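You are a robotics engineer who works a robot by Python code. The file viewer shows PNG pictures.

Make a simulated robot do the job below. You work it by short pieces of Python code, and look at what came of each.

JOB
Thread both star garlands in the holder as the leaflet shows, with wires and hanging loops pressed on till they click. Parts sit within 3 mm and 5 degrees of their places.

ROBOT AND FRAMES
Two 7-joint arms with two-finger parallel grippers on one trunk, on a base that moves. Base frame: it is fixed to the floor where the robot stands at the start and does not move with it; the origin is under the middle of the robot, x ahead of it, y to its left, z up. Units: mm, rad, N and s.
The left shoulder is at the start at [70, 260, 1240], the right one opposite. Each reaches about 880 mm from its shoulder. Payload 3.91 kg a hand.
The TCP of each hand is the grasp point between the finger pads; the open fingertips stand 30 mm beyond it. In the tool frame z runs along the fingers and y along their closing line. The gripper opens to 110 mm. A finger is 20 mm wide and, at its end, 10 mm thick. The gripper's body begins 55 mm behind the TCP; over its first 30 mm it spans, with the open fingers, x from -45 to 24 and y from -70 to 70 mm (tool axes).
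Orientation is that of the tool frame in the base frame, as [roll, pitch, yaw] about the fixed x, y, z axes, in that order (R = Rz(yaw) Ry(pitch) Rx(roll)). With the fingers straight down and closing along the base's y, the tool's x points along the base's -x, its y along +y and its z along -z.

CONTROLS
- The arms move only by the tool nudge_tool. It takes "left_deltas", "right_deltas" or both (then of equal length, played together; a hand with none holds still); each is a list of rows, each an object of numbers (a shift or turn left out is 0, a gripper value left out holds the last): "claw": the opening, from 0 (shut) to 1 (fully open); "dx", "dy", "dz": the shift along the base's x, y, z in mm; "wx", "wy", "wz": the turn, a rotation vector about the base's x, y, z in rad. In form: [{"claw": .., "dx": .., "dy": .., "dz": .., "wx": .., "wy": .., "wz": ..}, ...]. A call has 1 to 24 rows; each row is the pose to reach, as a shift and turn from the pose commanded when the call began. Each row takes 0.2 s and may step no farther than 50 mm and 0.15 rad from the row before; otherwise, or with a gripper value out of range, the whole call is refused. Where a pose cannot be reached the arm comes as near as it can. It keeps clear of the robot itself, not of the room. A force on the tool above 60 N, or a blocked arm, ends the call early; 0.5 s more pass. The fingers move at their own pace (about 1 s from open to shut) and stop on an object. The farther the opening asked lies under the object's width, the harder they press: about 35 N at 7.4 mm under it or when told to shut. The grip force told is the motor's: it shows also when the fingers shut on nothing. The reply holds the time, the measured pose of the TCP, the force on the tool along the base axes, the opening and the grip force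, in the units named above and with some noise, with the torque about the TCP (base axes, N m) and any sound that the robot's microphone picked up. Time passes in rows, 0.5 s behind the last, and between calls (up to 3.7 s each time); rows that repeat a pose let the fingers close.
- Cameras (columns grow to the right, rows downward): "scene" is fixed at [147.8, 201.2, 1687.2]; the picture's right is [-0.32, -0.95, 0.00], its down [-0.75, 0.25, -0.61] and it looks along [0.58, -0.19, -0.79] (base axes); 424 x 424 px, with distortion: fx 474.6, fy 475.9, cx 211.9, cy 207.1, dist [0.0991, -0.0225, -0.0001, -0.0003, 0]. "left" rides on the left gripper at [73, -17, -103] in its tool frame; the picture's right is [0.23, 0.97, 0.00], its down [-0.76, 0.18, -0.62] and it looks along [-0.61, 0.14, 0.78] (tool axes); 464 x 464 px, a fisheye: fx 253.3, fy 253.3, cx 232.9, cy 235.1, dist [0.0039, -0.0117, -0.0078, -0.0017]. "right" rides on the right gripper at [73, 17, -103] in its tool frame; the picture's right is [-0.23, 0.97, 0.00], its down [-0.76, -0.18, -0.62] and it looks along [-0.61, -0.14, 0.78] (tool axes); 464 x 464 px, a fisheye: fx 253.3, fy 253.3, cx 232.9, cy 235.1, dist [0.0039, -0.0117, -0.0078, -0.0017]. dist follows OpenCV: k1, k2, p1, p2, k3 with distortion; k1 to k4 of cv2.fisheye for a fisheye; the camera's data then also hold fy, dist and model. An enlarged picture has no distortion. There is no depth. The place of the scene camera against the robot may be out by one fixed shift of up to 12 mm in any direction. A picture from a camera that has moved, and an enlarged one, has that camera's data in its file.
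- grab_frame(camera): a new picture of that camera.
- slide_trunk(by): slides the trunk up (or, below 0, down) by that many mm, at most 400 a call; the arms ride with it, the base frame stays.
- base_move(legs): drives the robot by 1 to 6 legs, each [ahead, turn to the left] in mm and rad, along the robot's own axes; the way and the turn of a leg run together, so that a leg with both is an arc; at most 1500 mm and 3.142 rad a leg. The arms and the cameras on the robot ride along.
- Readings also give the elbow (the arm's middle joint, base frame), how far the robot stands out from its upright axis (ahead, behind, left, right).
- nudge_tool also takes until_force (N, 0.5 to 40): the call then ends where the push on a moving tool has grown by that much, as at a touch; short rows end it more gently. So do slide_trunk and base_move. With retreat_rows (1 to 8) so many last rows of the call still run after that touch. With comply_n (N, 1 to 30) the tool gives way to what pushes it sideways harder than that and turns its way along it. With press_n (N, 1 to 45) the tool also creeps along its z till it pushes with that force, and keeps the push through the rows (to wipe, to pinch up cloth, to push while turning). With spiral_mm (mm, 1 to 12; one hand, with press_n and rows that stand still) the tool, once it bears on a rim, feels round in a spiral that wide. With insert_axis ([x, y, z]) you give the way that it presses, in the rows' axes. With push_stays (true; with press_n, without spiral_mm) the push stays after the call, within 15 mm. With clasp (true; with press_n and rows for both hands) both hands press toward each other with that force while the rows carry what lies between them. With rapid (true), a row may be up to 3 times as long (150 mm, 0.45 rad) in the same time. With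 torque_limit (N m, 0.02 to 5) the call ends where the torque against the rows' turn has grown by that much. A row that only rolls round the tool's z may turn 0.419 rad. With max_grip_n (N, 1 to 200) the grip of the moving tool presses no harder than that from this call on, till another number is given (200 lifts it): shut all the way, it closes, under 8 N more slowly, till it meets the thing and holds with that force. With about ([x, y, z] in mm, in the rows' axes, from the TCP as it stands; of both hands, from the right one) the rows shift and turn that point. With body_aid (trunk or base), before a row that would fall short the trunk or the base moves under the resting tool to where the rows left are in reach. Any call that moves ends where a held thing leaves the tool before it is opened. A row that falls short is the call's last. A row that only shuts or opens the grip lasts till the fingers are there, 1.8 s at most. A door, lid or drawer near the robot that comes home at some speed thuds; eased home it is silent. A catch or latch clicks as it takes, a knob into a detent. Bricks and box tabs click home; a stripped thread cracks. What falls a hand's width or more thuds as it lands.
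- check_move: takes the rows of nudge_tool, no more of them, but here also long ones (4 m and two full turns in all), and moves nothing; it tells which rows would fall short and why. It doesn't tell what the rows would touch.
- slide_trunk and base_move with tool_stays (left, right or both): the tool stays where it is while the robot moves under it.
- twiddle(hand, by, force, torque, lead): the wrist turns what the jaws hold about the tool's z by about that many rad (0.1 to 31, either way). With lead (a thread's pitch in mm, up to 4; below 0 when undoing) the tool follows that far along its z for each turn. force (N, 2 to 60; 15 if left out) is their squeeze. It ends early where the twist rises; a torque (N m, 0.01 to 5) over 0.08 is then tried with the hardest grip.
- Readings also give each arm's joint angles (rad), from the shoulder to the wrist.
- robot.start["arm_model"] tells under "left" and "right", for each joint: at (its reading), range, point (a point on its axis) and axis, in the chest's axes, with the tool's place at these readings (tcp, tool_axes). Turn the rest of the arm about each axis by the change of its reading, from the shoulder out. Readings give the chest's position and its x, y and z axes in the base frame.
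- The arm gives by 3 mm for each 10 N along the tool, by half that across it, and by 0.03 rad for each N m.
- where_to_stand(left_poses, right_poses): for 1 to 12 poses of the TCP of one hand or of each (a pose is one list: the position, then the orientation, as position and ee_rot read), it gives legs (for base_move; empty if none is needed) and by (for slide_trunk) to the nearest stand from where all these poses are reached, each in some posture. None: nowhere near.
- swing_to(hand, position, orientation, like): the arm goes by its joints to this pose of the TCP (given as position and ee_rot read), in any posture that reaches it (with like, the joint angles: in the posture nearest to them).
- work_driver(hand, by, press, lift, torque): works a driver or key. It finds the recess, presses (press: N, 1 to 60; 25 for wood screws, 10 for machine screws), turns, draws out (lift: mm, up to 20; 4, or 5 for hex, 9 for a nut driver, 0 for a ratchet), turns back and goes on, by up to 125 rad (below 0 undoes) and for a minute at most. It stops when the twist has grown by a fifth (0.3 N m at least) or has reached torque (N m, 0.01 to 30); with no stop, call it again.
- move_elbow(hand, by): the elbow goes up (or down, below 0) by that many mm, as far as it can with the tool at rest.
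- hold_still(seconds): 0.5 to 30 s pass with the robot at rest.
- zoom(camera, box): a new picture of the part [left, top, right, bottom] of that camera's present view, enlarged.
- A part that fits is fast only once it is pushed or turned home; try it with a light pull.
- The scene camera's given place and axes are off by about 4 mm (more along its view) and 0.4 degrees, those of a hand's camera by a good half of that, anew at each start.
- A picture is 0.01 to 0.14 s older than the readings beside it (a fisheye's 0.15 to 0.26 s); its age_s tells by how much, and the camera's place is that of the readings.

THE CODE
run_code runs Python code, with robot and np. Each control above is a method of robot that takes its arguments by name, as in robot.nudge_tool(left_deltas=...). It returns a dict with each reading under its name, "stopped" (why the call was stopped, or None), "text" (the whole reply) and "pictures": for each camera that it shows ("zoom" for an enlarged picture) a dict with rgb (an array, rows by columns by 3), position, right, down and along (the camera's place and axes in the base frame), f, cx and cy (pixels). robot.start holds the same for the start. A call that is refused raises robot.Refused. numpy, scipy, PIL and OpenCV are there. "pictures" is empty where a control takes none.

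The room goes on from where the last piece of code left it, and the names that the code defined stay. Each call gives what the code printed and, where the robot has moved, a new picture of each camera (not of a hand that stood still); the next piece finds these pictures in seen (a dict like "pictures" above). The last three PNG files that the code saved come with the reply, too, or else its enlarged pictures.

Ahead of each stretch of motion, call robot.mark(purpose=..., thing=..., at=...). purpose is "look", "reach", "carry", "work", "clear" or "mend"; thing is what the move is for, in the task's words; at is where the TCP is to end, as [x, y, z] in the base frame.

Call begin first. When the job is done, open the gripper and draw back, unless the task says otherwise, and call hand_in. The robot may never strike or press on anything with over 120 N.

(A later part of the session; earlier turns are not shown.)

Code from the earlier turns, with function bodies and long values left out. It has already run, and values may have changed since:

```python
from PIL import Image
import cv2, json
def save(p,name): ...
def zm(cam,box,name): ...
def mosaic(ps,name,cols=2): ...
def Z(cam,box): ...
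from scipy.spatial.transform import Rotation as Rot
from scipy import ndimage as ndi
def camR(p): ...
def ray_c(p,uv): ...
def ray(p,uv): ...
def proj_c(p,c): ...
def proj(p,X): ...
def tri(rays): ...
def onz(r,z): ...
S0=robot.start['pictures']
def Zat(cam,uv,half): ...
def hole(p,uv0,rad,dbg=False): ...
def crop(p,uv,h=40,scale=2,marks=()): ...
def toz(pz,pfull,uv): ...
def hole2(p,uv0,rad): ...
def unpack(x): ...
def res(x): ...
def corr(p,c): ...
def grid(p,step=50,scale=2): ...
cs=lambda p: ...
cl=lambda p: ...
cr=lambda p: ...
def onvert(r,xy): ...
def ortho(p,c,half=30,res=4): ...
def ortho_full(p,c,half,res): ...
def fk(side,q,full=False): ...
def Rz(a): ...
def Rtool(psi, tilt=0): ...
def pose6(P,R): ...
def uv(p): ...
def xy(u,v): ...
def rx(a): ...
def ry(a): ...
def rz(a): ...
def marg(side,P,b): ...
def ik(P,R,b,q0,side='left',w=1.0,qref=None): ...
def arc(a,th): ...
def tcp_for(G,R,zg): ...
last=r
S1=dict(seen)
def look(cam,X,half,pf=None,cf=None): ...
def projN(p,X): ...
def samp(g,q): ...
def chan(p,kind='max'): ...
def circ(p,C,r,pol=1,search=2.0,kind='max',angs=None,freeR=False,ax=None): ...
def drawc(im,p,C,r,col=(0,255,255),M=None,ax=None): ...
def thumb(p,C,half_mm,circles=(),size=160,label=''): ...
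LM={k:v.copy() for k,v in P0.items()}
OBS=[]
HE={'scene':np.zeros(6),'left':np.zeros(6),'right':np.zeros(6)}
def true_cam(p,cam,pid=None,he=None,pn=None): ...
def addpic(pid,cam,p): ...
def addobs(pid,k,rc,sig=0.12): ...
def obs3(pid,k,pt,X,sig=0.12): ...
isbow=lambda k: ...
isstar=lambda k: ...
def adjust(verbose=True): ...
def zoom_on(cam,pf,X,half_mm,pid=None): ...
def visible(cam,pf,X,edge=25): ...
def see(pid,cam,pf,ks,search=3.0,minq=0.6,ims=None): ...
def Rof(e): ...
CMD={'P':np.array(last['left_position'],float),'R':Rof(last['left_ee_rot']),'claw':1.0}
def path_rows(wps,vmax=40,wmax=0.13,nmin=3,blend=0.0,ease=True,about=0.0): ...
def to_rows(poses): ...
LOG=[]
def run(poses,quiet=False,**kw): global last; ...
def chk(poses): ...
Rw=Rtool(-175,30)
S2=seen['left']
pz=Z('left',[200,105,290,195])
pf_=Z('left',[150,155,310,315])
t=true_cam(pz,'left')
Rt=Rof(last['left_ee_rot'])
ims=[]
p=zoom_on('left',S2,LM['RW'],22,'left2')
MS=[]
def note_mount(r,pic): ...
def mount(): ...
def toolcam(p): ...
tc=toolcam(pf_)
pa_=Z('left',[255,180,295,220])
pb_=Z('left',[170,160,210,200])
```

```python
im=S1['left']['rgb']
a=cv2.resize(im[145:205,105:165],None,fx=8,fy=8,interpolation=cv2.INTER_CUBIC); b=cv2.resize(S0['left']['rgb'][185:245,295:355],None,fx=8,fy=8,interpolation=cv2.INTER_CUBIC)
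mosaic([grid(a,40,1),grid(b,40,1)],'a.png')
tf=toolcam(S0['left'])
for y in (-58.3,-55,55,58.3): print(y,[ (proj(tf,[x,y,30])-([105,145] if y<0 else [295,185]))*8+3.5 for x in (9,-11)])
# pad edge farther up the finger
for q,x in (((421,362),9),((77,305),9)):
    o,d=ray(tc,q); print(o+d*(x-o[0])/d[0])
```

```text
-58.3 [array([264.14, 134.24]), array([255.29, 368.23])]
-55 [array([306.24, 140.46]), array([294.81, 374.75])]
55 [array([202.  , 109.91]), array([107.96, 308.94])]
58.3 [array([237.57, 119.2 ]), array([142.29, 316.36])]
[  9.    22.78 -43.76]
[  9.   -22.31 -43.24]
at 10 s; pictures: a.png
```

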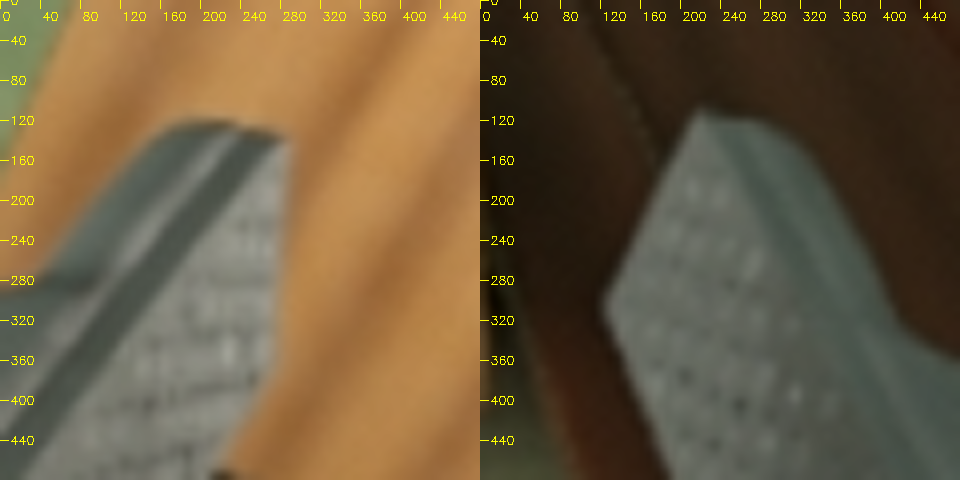

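```python
CT=np.array([71.9,-16.75,-102.6])   # camera in the tool frame (from the finger corners)
def toolcam(p):
    t,R=mount(); q=dict(p); q['position']=t; q['right'],q['down'],q['along']=R.T; q=true_cam(q,'left'); q['position']=CT.copy(); return q
def tool_pose(p,pid=None):
    t=true_cam(p,'left',pid); Rc=camR(toolcam(p)); R=camR(t)@Rc.T; return t['position']-R@CT,R
def frame(): return robot.grab_frame(camera='left')['pictures']['left']
def path_rows(wps,vmax=42,wmax=0.135,nmin=2,blend=0.0,about=0.0,ease_in=True,ease_out=True):
    from scipy.spatial.transform import Slerp
    Ps=[CMD['P']]+[np.array(w[0],float) for w in wps]; Rs=[CMD['R']]+[w[1] for w in wps]; Cs=[CMD['claw']]+[w[2] for w in wps]
    vs=[w[3] if len(w)>3 else vmax for w in wps]
    Ps=[P+R[:,2]*about for P,R in zip(Ps,Rs)]
    seg=[max(np.linalg.norm(Ps[i+1]-Ps[i])/vs[i],Rot.from_matrix(Rs[i+1]@Rs[i].T).magnitude()/wmax,1e-4) for i in range(len(wps))]
    T=np.r_[0,np.cumsum(seg)]; N=1500; t=np.linspace(0,T[-1],N)
    Pd=np.column_stack([np.interp(t,T,[P[j] for P in Ps]) for j in range(3)]); Q=Slerp(T,Rot.from_matrix(np.array(Rs)))(t).as_quat(); Cd=np.interp(t,T,Cs)
    for i in range(1,N):
        if Q[i]@Q[i-1]<0: Q[i]=-Q[i]
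    if blend>0 and len(wps)>1:
        sg=min(blend/T[-1]*N,N/8); m=int(4*sg)+1
        def sm(A):
            B=np.concatenate([2*A[0]-A[m:0:-1],A,2*A[-1]-A[-2:-m-2:-1]]); return ndi.gaussian_filter1d(B,sg,axis=0)[m:-m]
        Pd=sm(Pd); Q=sm(Q)
    n=nmin
    while True:
        w=np.ones(n)
        if ease_in and n>=4: w[0]=0.55
        if ease_out:
            w[-1]=0.04
            if n>=4: w[-2]=0.35
            if n>=6: w[-3]=0.75
        if w.sum()>=T[-1]: break
        n+=1
    s=np.cumsum(w)/w.sum(); out=[]
    for a in s:
        i=int(round(a*(N-1))); R=Rot.from_quat(Q[i]).as_matrix(); out.append((Pd[i]-R[:,2]*about,R,float(Cd[i])))
    out[-1]=(np.array(wps[-1][0],float),wps[-1][1],wps[-1][2])
    return out
def offset(pic=None,pid=None):
    P,R=tool_pose(pic or frame(),pid); return P-CMD['P'],Rot.from_matrix(R@CMD['R'].T).as_rotvec()
dP,dW=offset(S2,'left2'); print(dP,dW*1000)
Pg=tcp_for(LM['BW'],Rw,19.6)
robot.mark(purpose='reach',thing='blue wire',at=[float(v) for v in Pg])
Rc_=Rot.from_rotvec(-dW).as_matrix()@Rw
r=run(path_rows([(Pg-dP-Rw[:,2]*20,Rc_,0.27),(Pg-dP,Rc_,0.27)],vmax=16,blend=0.5))
p=frame(); note_mount(r,p); P,R=tool_pose(p); print('TCP-goal',P-Pg,Rot.from_matrix(R@Rw.T).as_rotvec()*1000,MS[-1][0])
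pz=Z('left',[185,150,295,260]); Image.fromarray(grid(pz)).save('a.png'); print(projN(true_cam(pz,'left'),LM['BW']),projN(true_cam(pz,'left'),LM['BT']),projN(toolcam(pz),[0,0,19.6]))
```

```text
[-0.71  0.9   0.07] [-1.04 -2.74  1.58]
t 11.2 P [820.8  45.1 850.2] err [-0.72 -0.04 -0.61] rot err [ 1.06 -0.96 -5.4 ] F [0.3, 0.0, 0.1] w 30.0 0.0 q [ 1.11  0.97 -2.1   1.48 -0.47 -0.69 -0.33] chest z 1400.5 stop: None
    ["left joints allow a turn about the tool's z of: [2.793, -6.283]"]
TCP-goal [-1.33 -0.9   0.7 ] [ 1.77  2.39 -7.18] [  73.93  -17.04 -105.9 ]
[193.67 217.83] [440.54 267.98] [197.98 229.22]
at 11 s; pictures: scene, left, a.png
```

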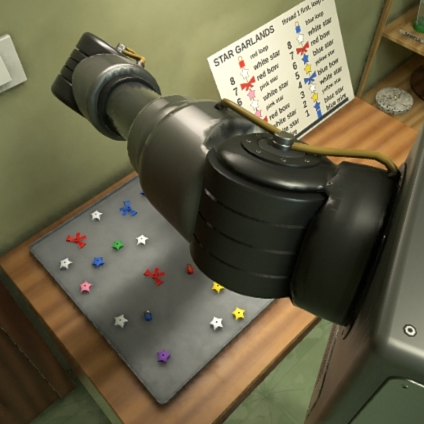

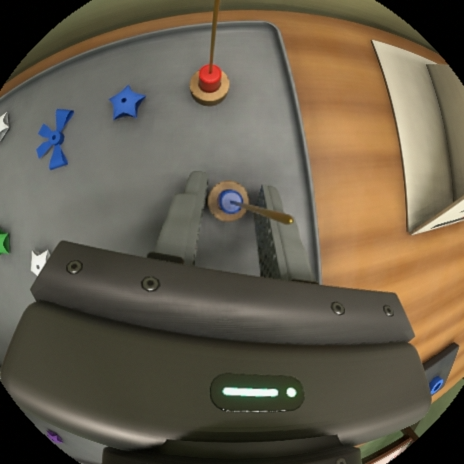

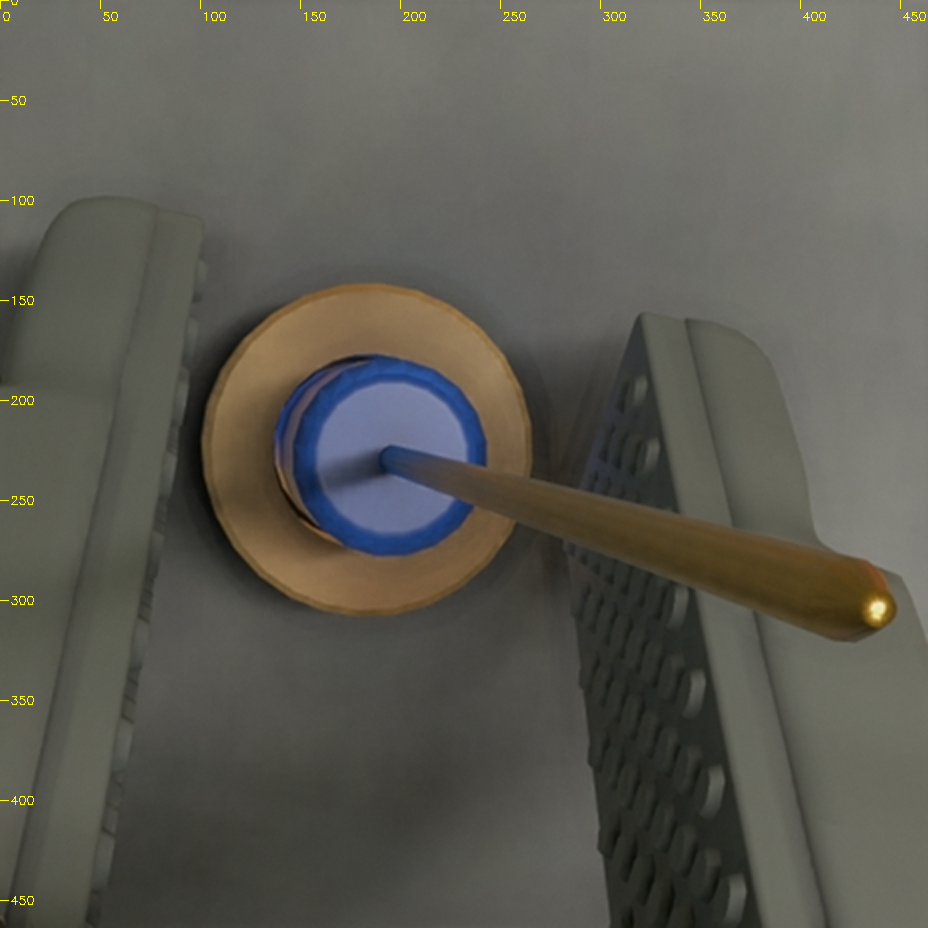

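```python
ims=[]; S3=p
addpic('left3','left',S3); addobs('left3','BW',ray_c(pz,(195,229)),0.06); addobs('left3','BT',ray_c(pz,(439,304)),0.06)
adjust(False); see('left3','left',S3,['B2','BB','W6'],3,ims=ims); adjust()
for k in ('BW','BT','RW','HB','HR','B2'): print(k,LM[k])
P,R=tool_pose(S3,'left3'); print('plug top in tool',R.T@(LM['BW']-P),'tip',R.T@(LM['BT']-P))
robot.mark(purpose='carry',thing='blue wire',at=[float(v) for v in tcp_for(LM['HB']+[0,0,17],Rtool(-200,30),19.6)])
r=run([(CMD['P'],CMD['R'],0.0)],max_grip_n=40)
r=run(path_rows([(CMD['P']+[0,0,25],CMD['R'],0.0)],vmax=10))
pz=Z('left',[185,150,305,270]); Image.fromarray(grid(pz)).save('a.png')
```

```text
left0 noise [ 0.17  0.15 -0.15 -0.04 -0.25 -1.28] res {} 19
right0 noise [ 0.17  0.22 -0.53 -0.23  0.18  0.23] res {} 8
left1 noise [-0.19 -0.2  -0.26  0.61 -0.38 -0.11] res {'RT': 0.22} 12
right1 noise [-0.03 -0.09  0.79  0.01 -0.63  0.09] res {} 3
left2 noise [-0.98 -0.47 -0.12 -0.2  -0.13 -0.27] res {} 6
left3 noise [0.54 0.3  0.4  0.02 0.01 3.45] res {} 4
hand-eye [-0.5   0.5   2.58 -0.81  1.14  2.44] [ 1.76  2.82  0.25 -1.24  3.32 -0.77]
BW [830.1   46.73 833.8 ]
BT [830.05  46.64 933.57]
RW [902.35  80.82 833.8 ]
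HB [ 680.3  -295.71  830.96]
HR [ 629.56 -187.13  830.97]
B2 [877.77 132.77 817.99]
plug top in tool [-0.65 -0.31 20.6 ] tip [ 48.98  -0.43 -65.94]
t 12.0 P [821.   45.2 850. ] err [-0.52  0.06 -0.81] rot err [ 1.06 -0.96 -5.4 ] F [0.0, -0.3, 0.1] w 12.6 35.2 q [ 1.11  0.97 -2.1   1.48 -0.47 -0.69 -0.33] chest z 1400.5 stop: None
    ["left joints allow a turn about the tool's z of: [2.793, -6.283]"]
t 13.3 P [819.8  44.  876.3] err [-1.72 -1.14  0.49] rot err [ 1.06 -0.96 -3.4 ] F [0.3, 0.2, 0.3] w 12.6 34.8 q [ 1.15  1.02 -2.08  1.56 -0.54 -0.71 -0.32] chest z 1400.5 stop: None
    ["left joints allow a turn about the tool's z of: [2.793, -6.283]"]
at 13 s; pictures: scene, left, a.png
```

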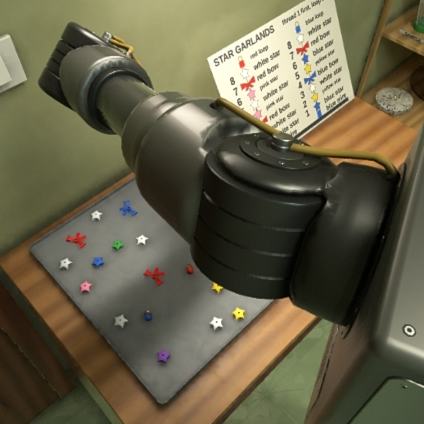

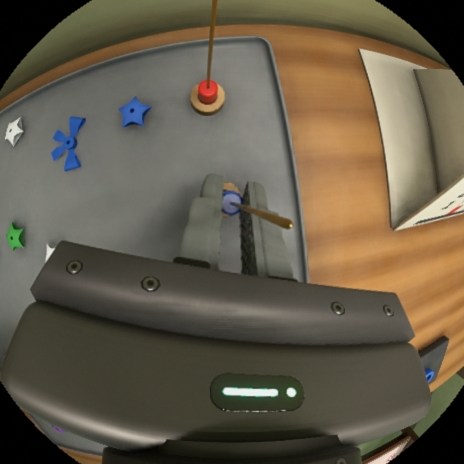

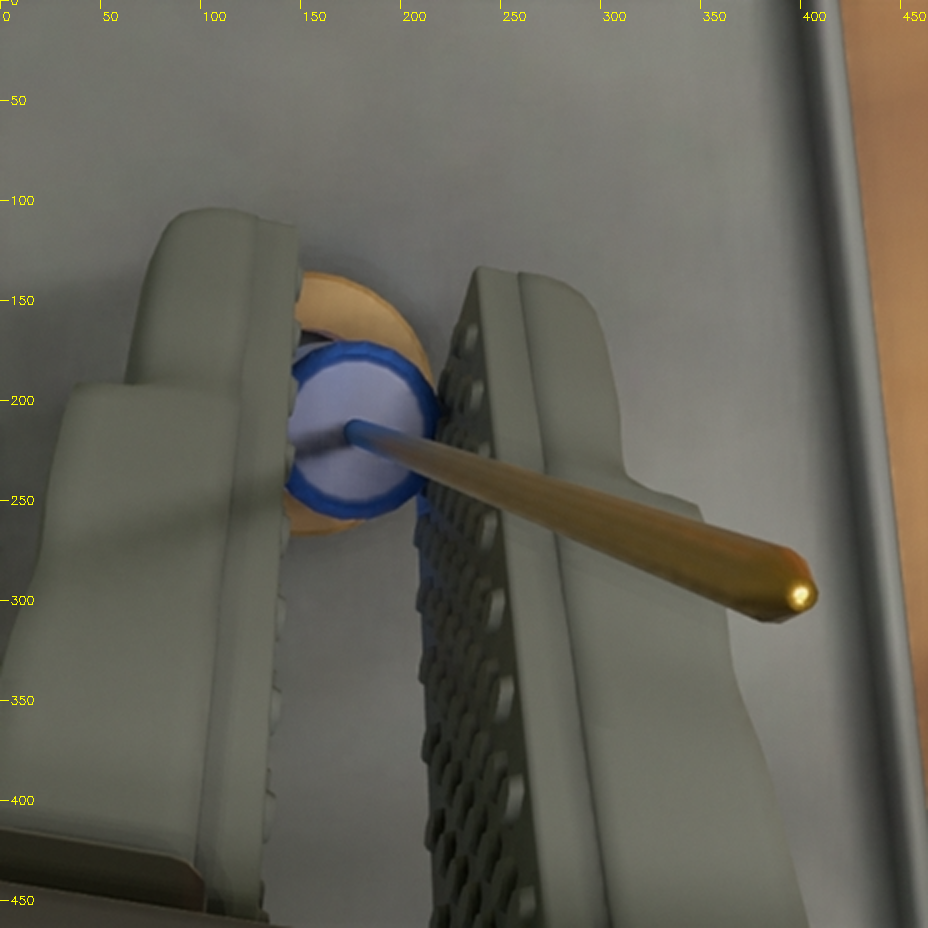

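```python
def wire_in_tool(pz,qtop,qtip,h):
    tc=toolcam(pz); U=np.array([0.5,0,-0.866])
    o,d=ray(tc,qtop); A=o+d*((h-o@U)/(d@U))
    o,d=ray(tc,qtip); ts=np.linspace(20,80,6001); Y=o+ts[:,None]*d; B=Y[np.argmin(abs(np.linalg.norm(Y-A,axis=1)-99.75))]
    return A,B,(B-A)/np.linalg.norm(B-A)
U30=np.array([0.5,0,-0.866])
A,B,ax=wire_in_tool(pz,(177,214.5),(400,297.5),np.array([-0.65,-0.31,20.6])@U30); print(A,B,ax*1000)
def align(R,ax):
    a=R@ax; w=np.cross(a,[0,0,1]); return Rot.from_rotvec(w/np.linalg.norm(w)*np.arcsin(np.linalg.norm(w))).as_matrix()@R
Rs_=align(Rtool(-200,30),ax); bot=A-27.8*ax
Hd=Rs_@np.array([0.866,0,0.5]); Hd[2]=0
Pover=LM['HB']-Rs_@bot     # TCP with the plug's foot at the socket's mouth
Pl=Pover+[0,0,14]-Hd*22
ps=path_rows([(CMD['P']+[-25,-25,28],CMD['R'],0),(Pl+[-5,40,20],Rs_,0),(Pl,Rs_,0,25)],blend=1.0); chk(ps); r=run(ps)
S4=frame(); note_mount(r,S4); ims=[]; see('left4','left',S4,['HB'],4,0.4,ims=ims); mosaic(ims,'b.png',1)
pz=Z('left',[185,130,305,250]); Image.fromarray(grid(pz)).save('a.png')
```

```text
[-1.13 -0.33 20.32] [ 48.22  -0.24 -66.37] [ 494.7     0.9  -869.06]
13 every row is in reach
t 16.4 P [ 648.4 -286.6  891.1] err [-2.6  -1.22  0.12] rot err [-4.71  1.18 -5.2 ] F [-0.6, -0.4, 0.0] w 12.6 34.6 q [ 1.19  0.29 -1.94  1.45 -1.01 -0.82 -0.07] chest z 1398.2 stop: None
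    ["left joints allow a turn about the tool's z of: [3.316, -6.283]"]
at 16 s; pictures: scene, left, b.png, a.png
```

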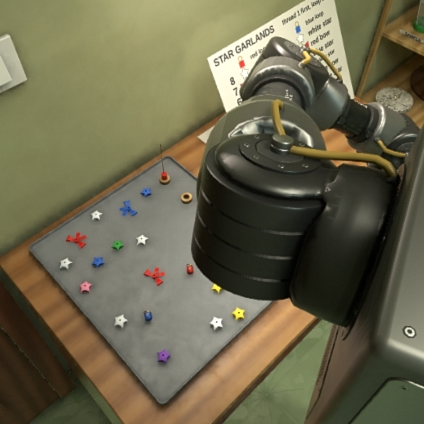

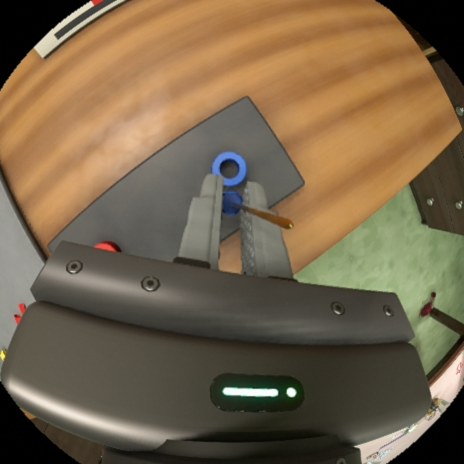

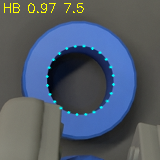

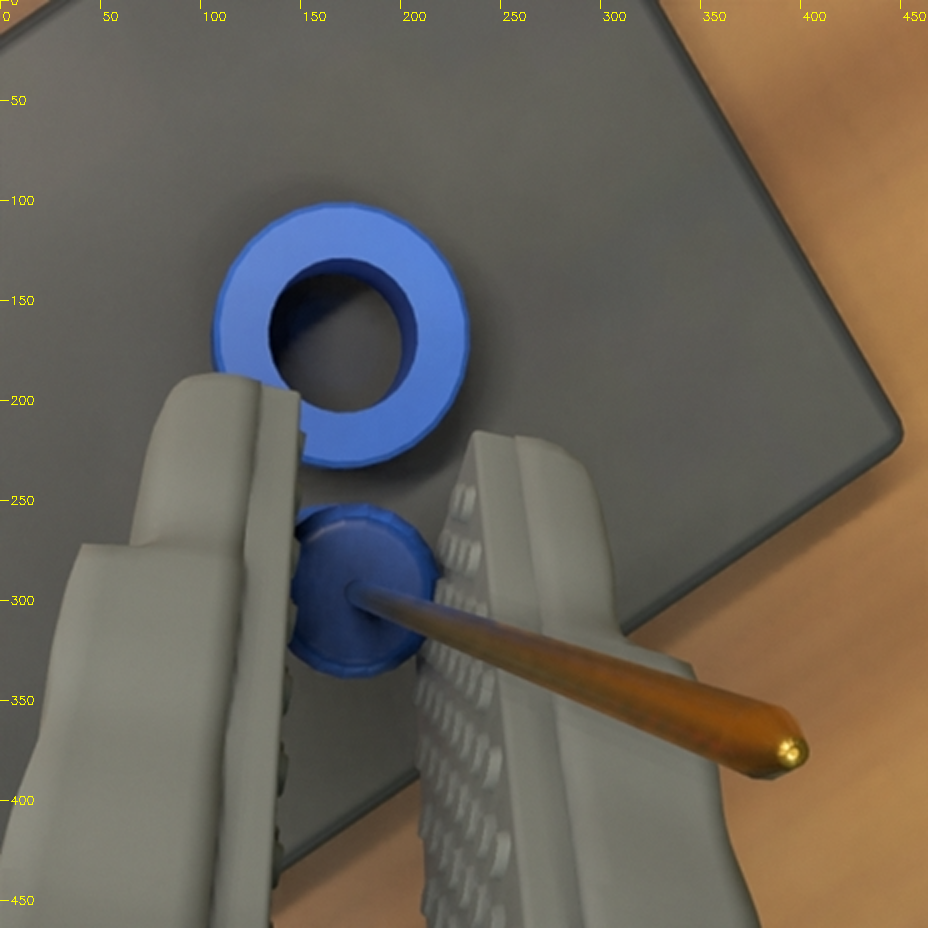

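```python
def socket_delta(key,bot,outer=False,ims=None):
    pf=frame(); p=zoom_on('left',pf,LM[key],32); P,R=tool_pose(pf)
    if outer:
        Hd=R@np.array([0.866,0,0.5]); a0=np.degrees(np.arctan2(Hd[1],Hd[0]))
        angs=np.r_[a0+np.arange(-50,12,2.),a0+180+np.arange(-12,45,2.)]
        C,R_,q=circ(p,LM[key]-[0,0,0.5],13,-1,3,kind='sat',angs=angs); C[2]+=0.5
    else: C,R_,q=circ(p,LM[key],7.5,1,4,freeR=True)
    if ims is not None: ims.append(thumb(p,C,20,[(C,R_),(P+R@bot,7)],size=400))
    return C-(P+R@bot),R,C,R_,q
ims=[]; d,R,C,R_,q=socket_delta('HB',bot,ims=ims); print(d,C,R_,q,'axis',R@ax*1000)
A2,B2_,ax2=wire_in_tool(pz,(177,295),(395,376),np.array([-0.65,-0.31,20.6])@U30); print(A2,ax2*1000)
Rfix=align(R,ax)@R.T
Rn=Rfix@CMD['R']; Pn=CMD['P']+d+[0,0,3.5]+(R@bot-Rfix@R@bot)
r=run(path_rows([(Pn+[0,0,6]-d*[0.15,0.15,0],Rn,0),(Pn,Rn,0,5)],vmax=11,blend=0.5))
d,R,C,R_,q=socket_delta('HB',bot,True,ims); print(d,C,R_,q,'axis',R@ax*1000); mosaic(ims,'a.png')
```

```text
[ 22.74  -7.03 -14.83] [ 679.8  -295.49  830.96] 7.533783948580575 0.9722222222222222 axis [   1.42    1.78 1000.  ]
[-1.22 -0.45 20.27] [ 495.44    1.69 -868.64]
t 17.9 P [ 672.4 -292.1  878.6] err [-1.27  0.38 -1.04] rot err [-6.49  2.6  -2.2 ] F [0.1, -0.7, 0.2] w 12.6 35.3 q [ 1.19  0.29 -1.97  1.35 -0.9  -0.76 -0.18] chest z 1398.2 stop: None
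    ["left joints allow a turn about the tool's z of: [3.142, -6.283]"]
[-1.13 -0.77 -2.76] [ 679.79 -297.07  830.96] 13 0.8666666666666667 axis [  1.09   3.71 999.99]
at 18 s; pictures: scene, left, a.png
```

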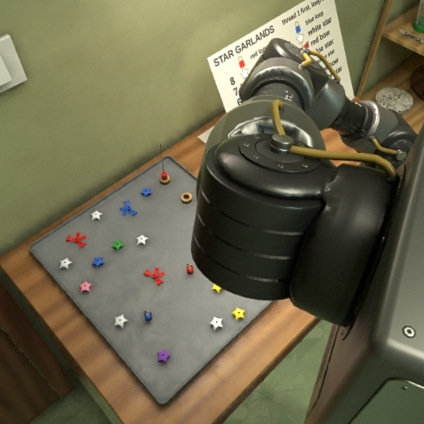

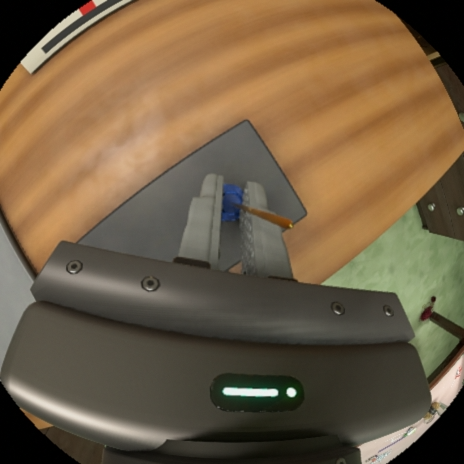

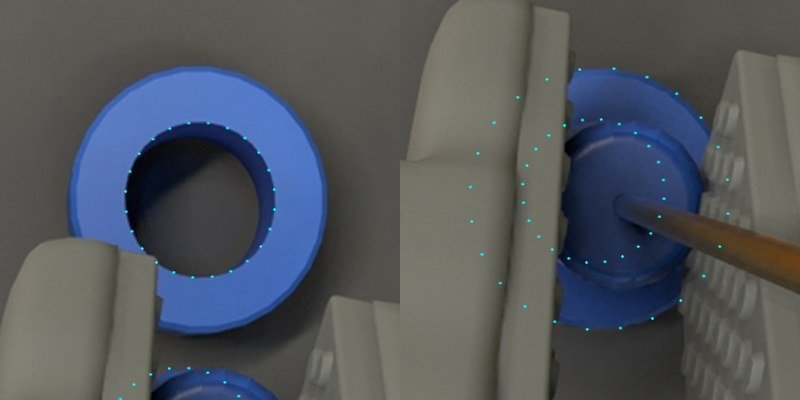

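```python
robot.mark(purpose='work',thing='blue wire',at=[float(v) for v in CMD['P']+[-1,-0.7,-14]])
P0_=CMD['P']+[d[0],d[1],0]; Rn=CMD['R']; zmouth=CMD['P'][2]+d[2]
ps=[(P0_+[0,0,-z],Rn,0) for z in (0.7,2,3.5,5.5,7.5,9.5,11,12.5,14,15)]
r=run(ps,until_force=6); print('zmouth cmd',zmouth)
ims=[]; d2,R,C,R_,q=socket_delta('HB',bot,True,ims); print(d2,C,R_,q,'axis',R@ax*1000); mosaic(ims,'a.png',1)
```

```text
t 20.4 P [ 670.9 -294.5  865.7] err [-1.64 -1.25  1.06] rot err [ 1.01 -0.14 -3.65] F [-0.2, -0.2, -0.5] w 12.6 34.5 q [ 1.16  0.27 -1.98  1.3  -0.87 -0.76 -0.2 ] chest z 1398.1 stop: None
    ["left joints allow a turn about the tool's z of: [3.142, -6.283]"]
zmouth cmd 876.8867231712547
[-0.68  0.02 10.88] [ 679.01 -295.08  830.96] 13 0.8 axis [ -1.03  -4.37 999.99]
at 20 s; pictures: scene, left, a.png
```

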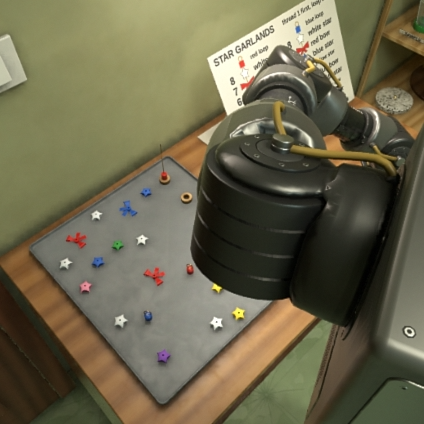

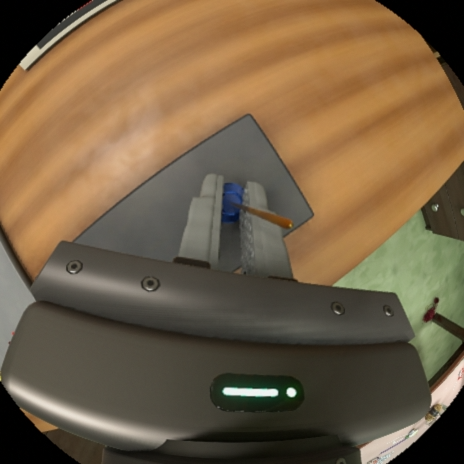

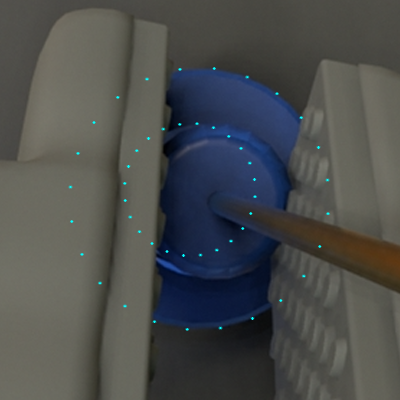

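```python
P0_=CMD['P'].copy(); Rn=CMD['R']
r=run([(P0_+[0,0,-z],Rn,0) for z in (1,2,3,4,5,6,7,8)],until_force=16); print(r['text'])
```

```text
t 22.8 P [ 670.9 -294.3  863.1] err [-1.64 -1.05  6.46] rot err [-1.88 -5.47 -4.15] F [2.3, 0.2, 1.6] w 12.6 35.0 q [ 1.16  0.27 -1.98  1.29 -0.86 -0.76 -0.21] chest z 1398.3 stop: stopped in row 8 (left hand): the force on the tool changed by as much as was asked; the commanded pose now lies on the row's line, as far along as the tool got
    ["left joints allow a turn about the tool's z of: [3.142, -6.109]", 'heard: snap', "stopped in row 8 (left hand): the force on the tool changed by as much as was asked; the commanded pose now lies on the row's line, as far along as the tool got"]
t: 22.8
left_position: [670.9, -294.3, 863.1]
left_ee_rot: [-3.14, -0.524, -0.354]
left_wrist_force: [2.3, 0.2, 1.6]
left_ft_torque: [-0.02, -0.11, -0.01]
left_grip_width: 12.6
left_finger_force: 35.0
left_joint angles: [1.159, 0.271, -1.977, 1.292, -0.862, -0.761, -0.211]
left_elbow: [640.5, -68.2, 1237.4]
right_position: [291.0, -388.5, 1232.2]
right_ee_rot: [-3.141, 0.001, 2.405]
right_wrist_force: [0.3, 0.2, 1.5]
right_ft_torque: [-0.01, -0.01, 0.0]
right_grip_width: 110.0
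right_finger_force: 0.0
right_joint angles: [1.88, 0.37, -1.52, 2.407, -1.461, 0.312, -2.653]
right_elbow: [177.0, -599.3, 1509.5]
left joints allow a turn about the tool's z of: [3.142, -6.109]
trunk travel left (down, up): [-909.0, 31.0]
robot x, y, heading: [114.7, -49.0, -0.74]
stands out: [606.0, 284.0, 415.0, 437.0]
chest position: [114.7, -44.7, 1398.3]
chest axes: [[0.7404, -0.6721, 0.0006], [0.6721, 0.7404, 0.0], [-0.0005, 0.0004, 1.0]]
heard: snap
stopped in row 8 (left hand): the force on the tool changed by as much as was asked; the commanded pose now lies on the row's line, as far along as the tool got
at 23 s; pictures: scene
```

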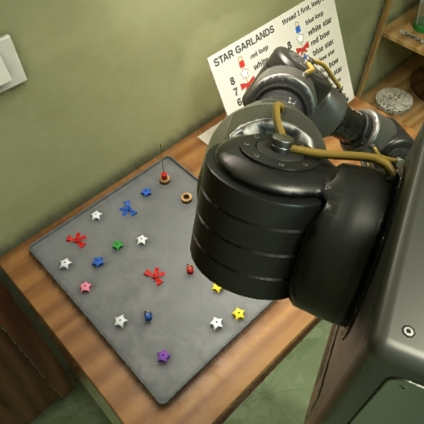

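```python
def run(poses,quiet=False,**kw):
    global last
    for i in range(0,len(poses),24):
        part=poses[i:i+24]; Pb=CMD['P'].copy(); r=robot.nudge_tool(left_deltas=to_rows(part),**kw); last=r
        Pm=np.array(r['left_position'],float); Rm=Rof(r['left_ee_rot'])
        if r['stopped'] and "on the row's line" in r['stopped']:
            import re
            j=int(re.search(r'row (\d+)',r['stopped']).group(1))-1; a=part[j-1][0] if j>0 else Pb; b=part[j][0]
            if np.linalg.norm(b-a)<1e-6: a=Pb
            e=(b-a)/np.linalg.norm(b-a); CMD.update(P=a+e*np.dot(Pm-a,e),R=part[j][1].copy(),claw=part[j][2])
        elif r['stopped'] or any(k in kw for k in ('press_n','comply_n')): CMD.update(P=Pm,R=Rm,claw=part[-1][2])
        else: CMD.update(P=part[-1][0].copy(),R=part[-1][1].copy(),claw=part[-1][2])
        LOG.append((part[-1],r))
        if not quiet:
            print('t',r['t'],'P',Pm,'err',Pm-part[-1][0],'F',r['left_wrist_force'],'w',r['left_grip_width'],r['left_finger_force'],'q',np.array(r['left_joint angles']),'cz',r['chest position'][2])
            ex=[l[:170] for l in r['text'].split('\n') if not l.startswith(('t:','left_','right_','trunk travel','robot x','stands out','chest ','left joints allow'))]
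            if ex: print('   ',ex)
        if r['stopped']: break
    return r
CMD.update(P=np.array([P0_[0],P0_[1],863.1]),R=Rn)
P1_=CMD['P'].copy()
r=run([(P1_+[0,0,z],Rn,0) for z in (0.7,1.4,2.1,2.1,2.1)])
pzz=Z('left',[150,90,330,270]); Image.fromarray(grid(pzz)).save('a.png')
```

```text
t 23.8 P [ 671.1 -294.4  863.1] err [-1.44 -1.15 -2.1 ] F [-2.9, 1.9, -1.1] w 12.6 35.5 q [ 1.16  0.27 -1.98  1.29 -0.86 -0.76 -0.21] cz 1398.4
at 24 s; pictures: scene, a.png
```

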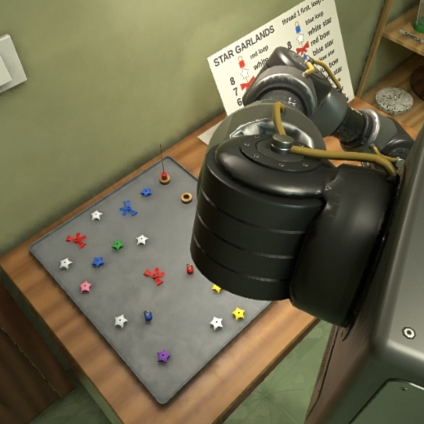

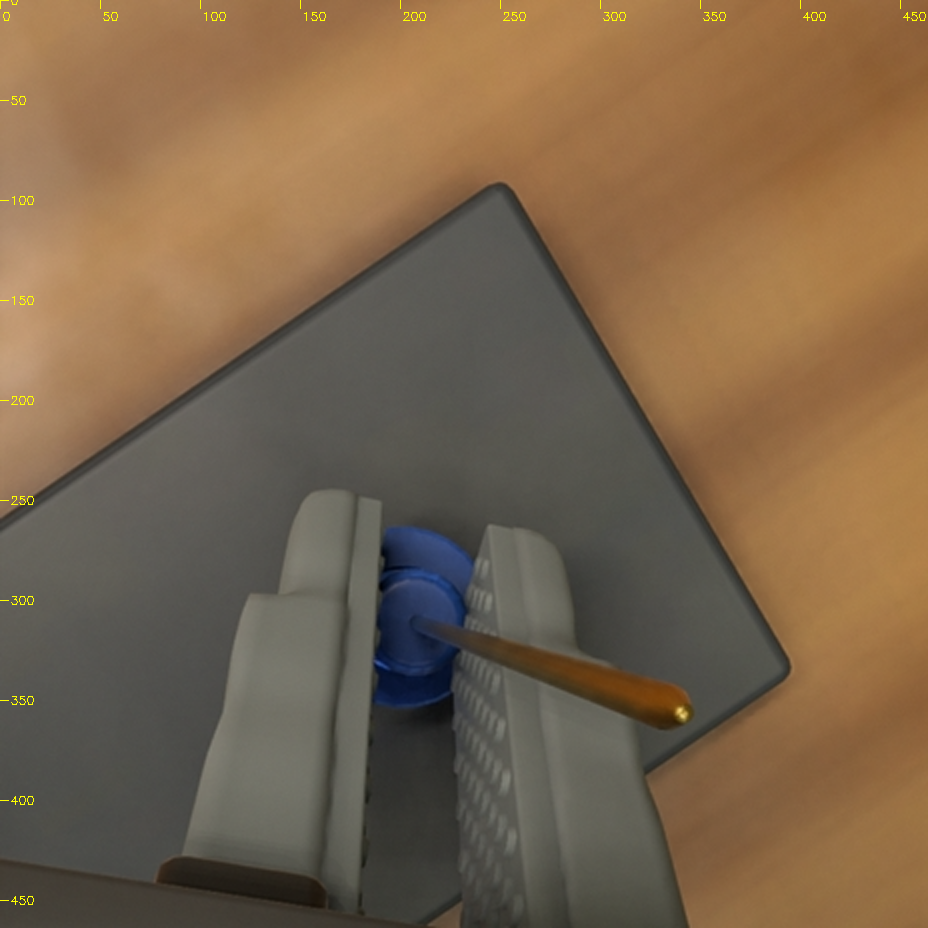

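```python
r=run([(P1_+[0,0,z],Rn,0) for z in (3,3.8,3.8,3.8)])
```

```text
t 24.7 P [ 671.6 -293.2  866.9] err [-0.94  0.05  0.  ] F [-1.9, 0.1, -0.4] w 12.6 35.3 q [ 1.16  0.28 -1.97  1.3  -0.87 -0.76 -0.21] cz 1398.5
    ['heard: pop']
at 25 s; pictures: scene
```

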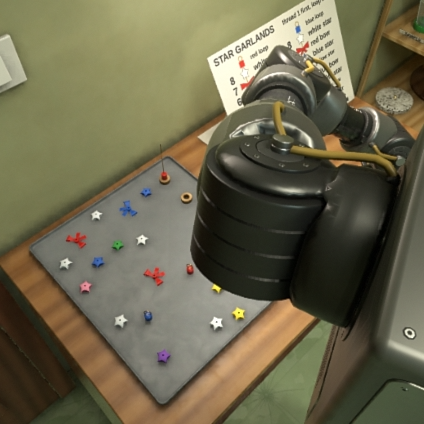

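```python
robot.mark(purpose='mend',thing='blue wire',at=[float(v) for v in P1_])
r=run([(P1_+[0,0,z],Rn,0) for z in (7,11,14.5,15,13,9,5,3)],until_force=7)
ims=[]; d2,R,C,R_,q=socket_delta('HB',bot,True,ims); print(d2,C,R_,q,'axis',R@ax*1000)
if not r['stopped']:
    robot.mark(purpose='work',thing='blue wire',at=[float(v) for v in P1_])
    r=run([(P1_+[0,0,z],Rn,0) for z in (1.5,0,-1.2,-2.4,-3.6,-4.8,-6,-7,-8,-9,-10)],until_force=25)
    d2,R,C,R_,q=socket_delta('HB',bot,True,ims); print(d2,C,R_,q,'axis',R@ax*1000)
mosaic(ims,'a.png',2)
pr_=zoom_on('right',robot.grab_frame(camera='right')['pictures']['right'],LM['HB']+[0,0,10],40); Image.fromarray(grid(pr_)).save('b.png')
```

```text
t 26.6 P [ 671.4 -293.4  866.6] err [-1.14 -0.15  0.5 ] F [-0.3, -0.2, -0.1] w 12.6 34.5 q [ 1.16  0.28 -1.97  1.3  -0.87 -0.76 -0.21] cz 1398.6
[-0.27  0.6   9.94] [ 679.71 -294.81  830.96] 13 0.4666666666666667 axis [  -1.9    -1.02 1000.  ]
t 29.0 P [ 671.6 -293.9  864.1] err [-0.94 -0.65 11.  ] F [0.8, 5.0, 22.1] w 12.7 34.8 q [ 1.15  0.27 -1.97  1.28 -0.85 -0.77 -0.22] cz 1398.9
    ['heard: snap']
[-0.33  0.6  13.4 ] [ 679.82 -295.16  830.96] 13 0.6 axis [-14.98   1.56 999.89]
at 29 s; pictures: scene, left, a.png, b.png
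```

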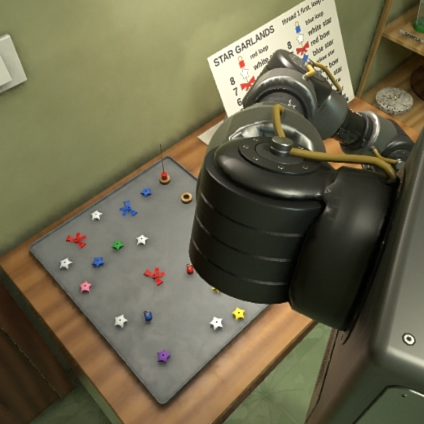

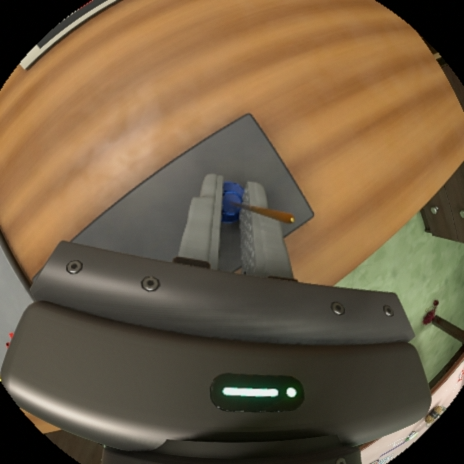

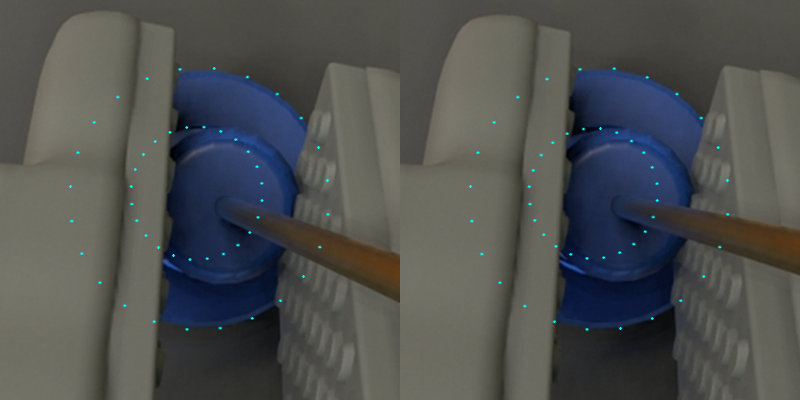

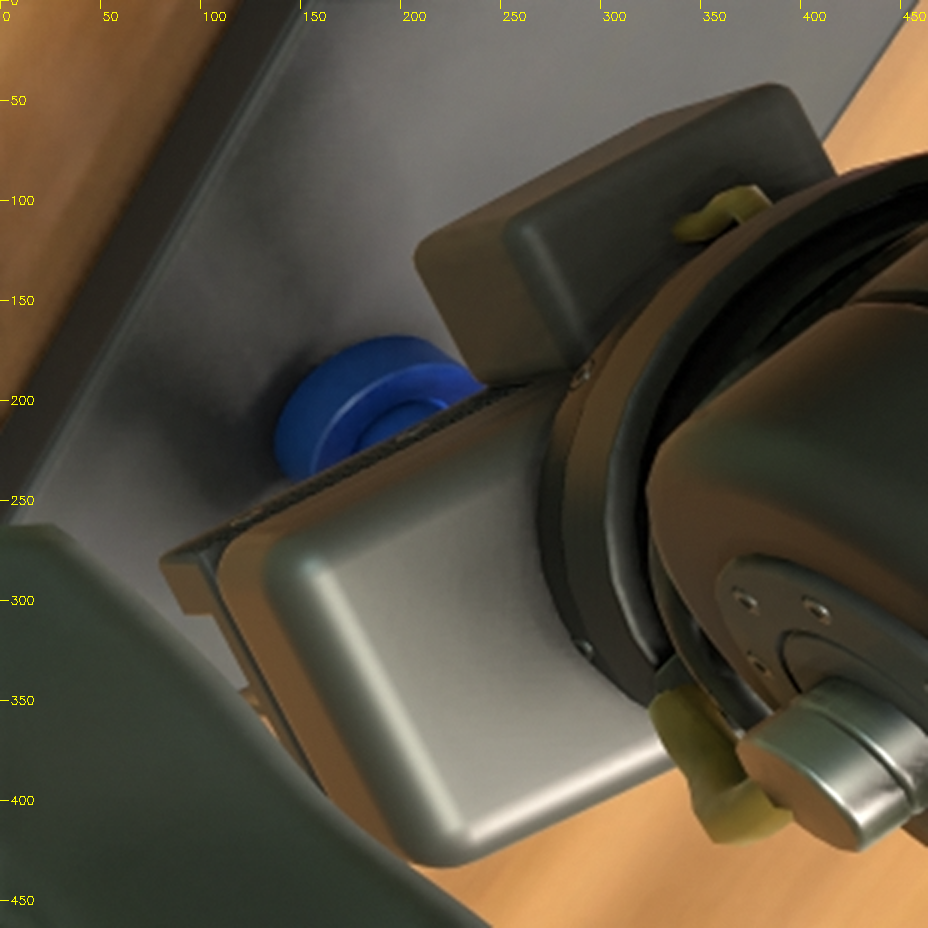

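```python
r=run([(P1_+[0,0,z],Rn,0) for z in (-5,-1,1.3,2.4,2.4,2.4)])
ims=[]; d2,R,C,R_,q=socket_delta('HB',bot,True,ims); print(d2,C,R_,q,'axis',R@ax*1000, r['left_ft_torque'])
```

```text
t 30.4 P [ 671.6 -293.8  867.3] err [-0.94 -0.55  1.8 ] F [0.2, -1.3, 0.6] w 12.7 35.1 q [ 1.16  0.28 -1.96  1.3  -0.87 -0.76 -0.21] cz 1398.9
    ['heard: pop']
[-0.89  0.28 10.03] [ 678.39 -296.12  830.96] 13 0.9166666666666666 axis [   0.29   -1.64 1000.  ] [-0.01, 0.0, -0.01]
at 30 s; pictures: scene, 232_zoom.png
```

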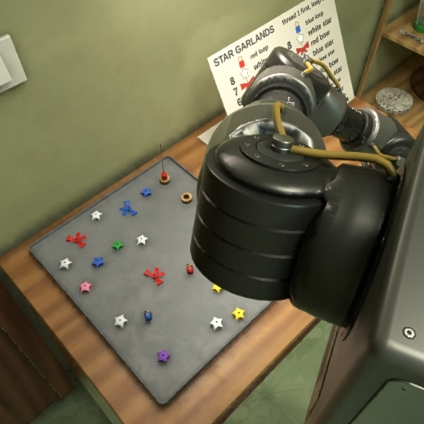

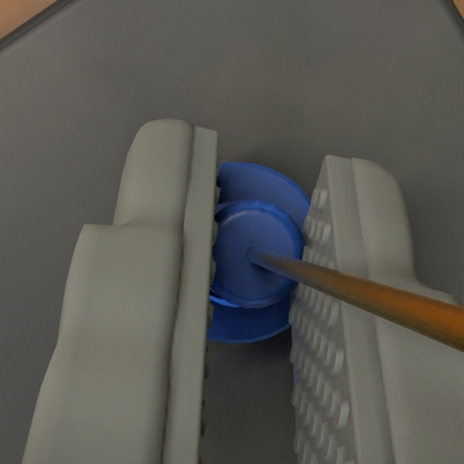

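```python
robot.mark(purpose='mend',thing='blue wire',at=[float(v) for v in P1_])
P1_=P1_+[-0.4,0.2,0]
r=run([(P1_+[0,0,z],Rn,0) for z in (6.5,11,13.5,13,9,5,2.5)],until_force=7)
if not r['stopped']:
    robot.mark(purpose='work',thing='blue wire',at=[float(v) for v in P1_])
    r=run([(P1_+[0,0,-z],Rn,0) for z in np.arange(0,20,1.5)],until_force=33)
    ims=[]; d2,R,C,R_,q=socket_delta('HB',bot,True,ims); print(d2,C,R_,q,'axis',R@ax*1000, r['left_ft_torque'],CMD['P']-P1_)
    pzz=Z('left',[185,150,305,270]); Image.fromarray(grid(pzz)).save('a.png')
```

```text
t 32.3 P [ 671.3 -293.7  866.4] err [-0.84 -0.65  0.8 ] F [0.9, 0.4, 0.9] w 12.7 34.6 q [ 1.15  0.28 -1.96  1.29 -0.87 -0.76 -0.22] cz 1398.5
t 35.8 P [ 672.  -295.   862.3] err [-0.14 -1.95 18.7 ] F [-0.8, 0.4, 4.9] w 12.7 35.2 q [ 1.14  0.27 -1.96  1.28 -0.85 -0.77 -0.23] cz 1397.6
    ["stopped in row 14 (left hand): the force on the tool changed by as much as was asked; the commanded pose now lies on the row's line, as far along as the tool got"]
[-1.02  1.58 16.65] [ 679.85 -295.41  830.96] 13 0.5833333333333334 axis [-12.71   4.04 999.91] [0.04, 0.01, 0.02] [ 0.   0.  -0.8]
at 36 s; pictures: scene, left, a.png
```

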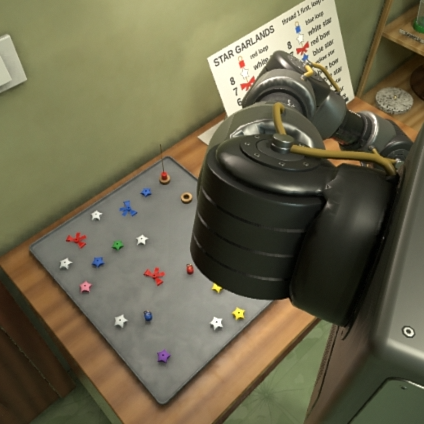

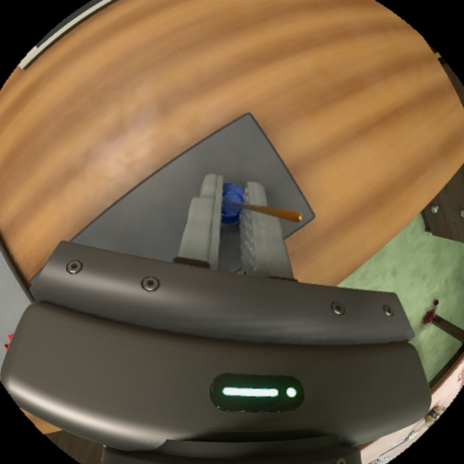

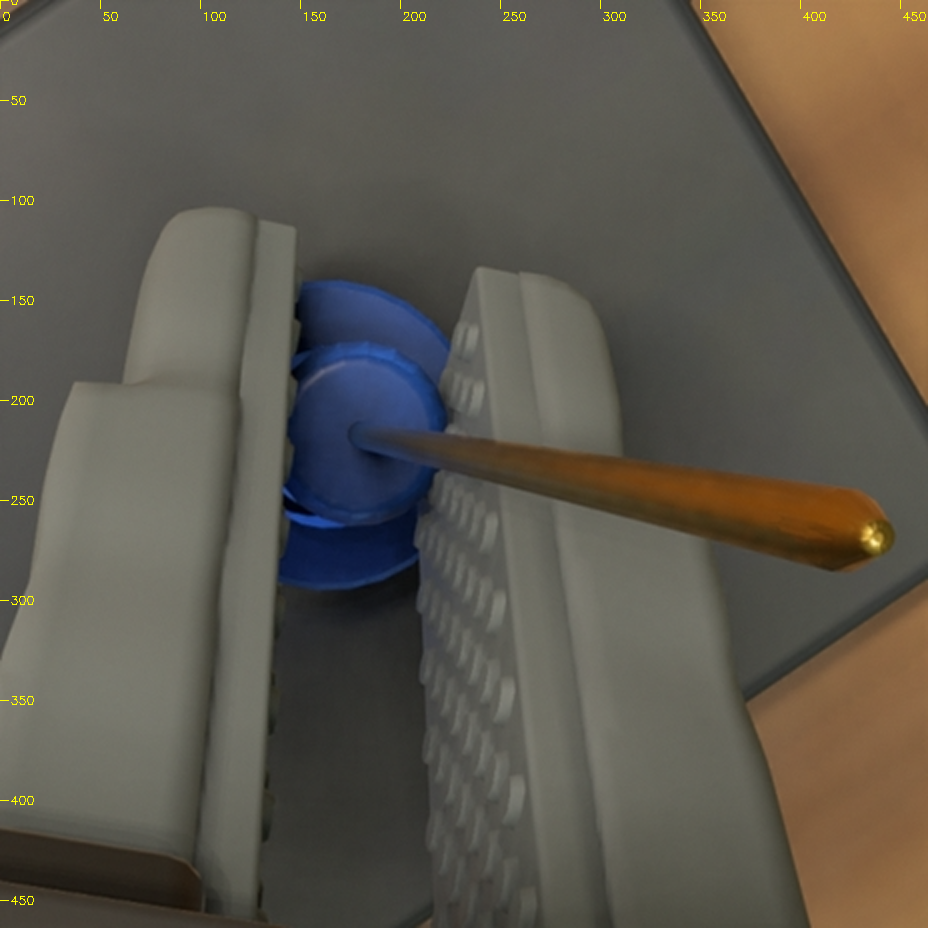

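```python
tc=toolcam(pzz)
def ony(r_,y): o,d=r_; return o+d*(y-o[1])/d[1]
for nm,a,b in (('before',(177,214.5),(400,297.5)),('now',(180,217),(438,268))):
    T_=ony(ray(tc,b),-0.24); print(nm,T_,T_@U30)
pf=frame(); P,R=tool_pose(pf); print(P,P-CMD['P'],'corner z',(P+R@np.array([-10,0,30]))[2])
t=toolcam(pzz); print('socket scale', circ(true_cam(pzz,'left'),LM['HB']-[0,0,0.5],13,-1,3,kind='sat',angs=np.r_[-20+np.arange(-50,12,2.),160+np.arange(-12,45,2.)],freeR=True))
```

```text
before [ 48.17  -0.24 -66.3 ] 81.5023404065499
now [ 51.61  -0.24 -68.62] 85.22661489453081
[ 671.65 -294.    860.21] [-0.49 -0.95 -2.09] corner z 829.2777480446715
socket scale (array([ 679.74, -295.76,  830.46]), np.float64(12.847778279832696), 0.9)
at 36 s; pictures: none, as the robot has not moved
```

```python
robot.mark(purpose='mend',thing='blue wire',at=[float(v) for v in P1_+[0,0,1]])
Pa=CMD['P'].copy(); Pb_=np.array([P1_[0],P1_[1],863.6])
r=run([(Pa,Rn,0.2)]); r=run([(Pb_,Rn,0.2),(Pb_,Rn,0.2)])
pf=frame(); P,R=tool_pose(pf); print('corner z',(P+R@np.array([-10,0,30]))[2])
pz1=Z('left',[185,150,305,270]); Image.fromarray(grid(pz1)).save('a.png')
```

```text
t 37.0 P [ 672.1 -296.1  861. ] err [-0.04 -3.05 -1.3 ] F [0.4, 0.3, 2.2] w 21.6 0.1 q [ 1.14  0.27 -1.97  1.28 -0.85 -0.78 -0.23] cz 1398.3
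t 37.7 P [ 672.  -294.2  861.7] err [-0.14 -1.15 -1.9 ] F [2.2, -0.6, 4.8] w 21.9 0.2 q [ 1.15  0.28 -1.96  1.28 -0.85 -0.77 -0.24] cz 1398.3
corner z 830.6193448071781
at 38 s; pictures: scene, left, a.png
```

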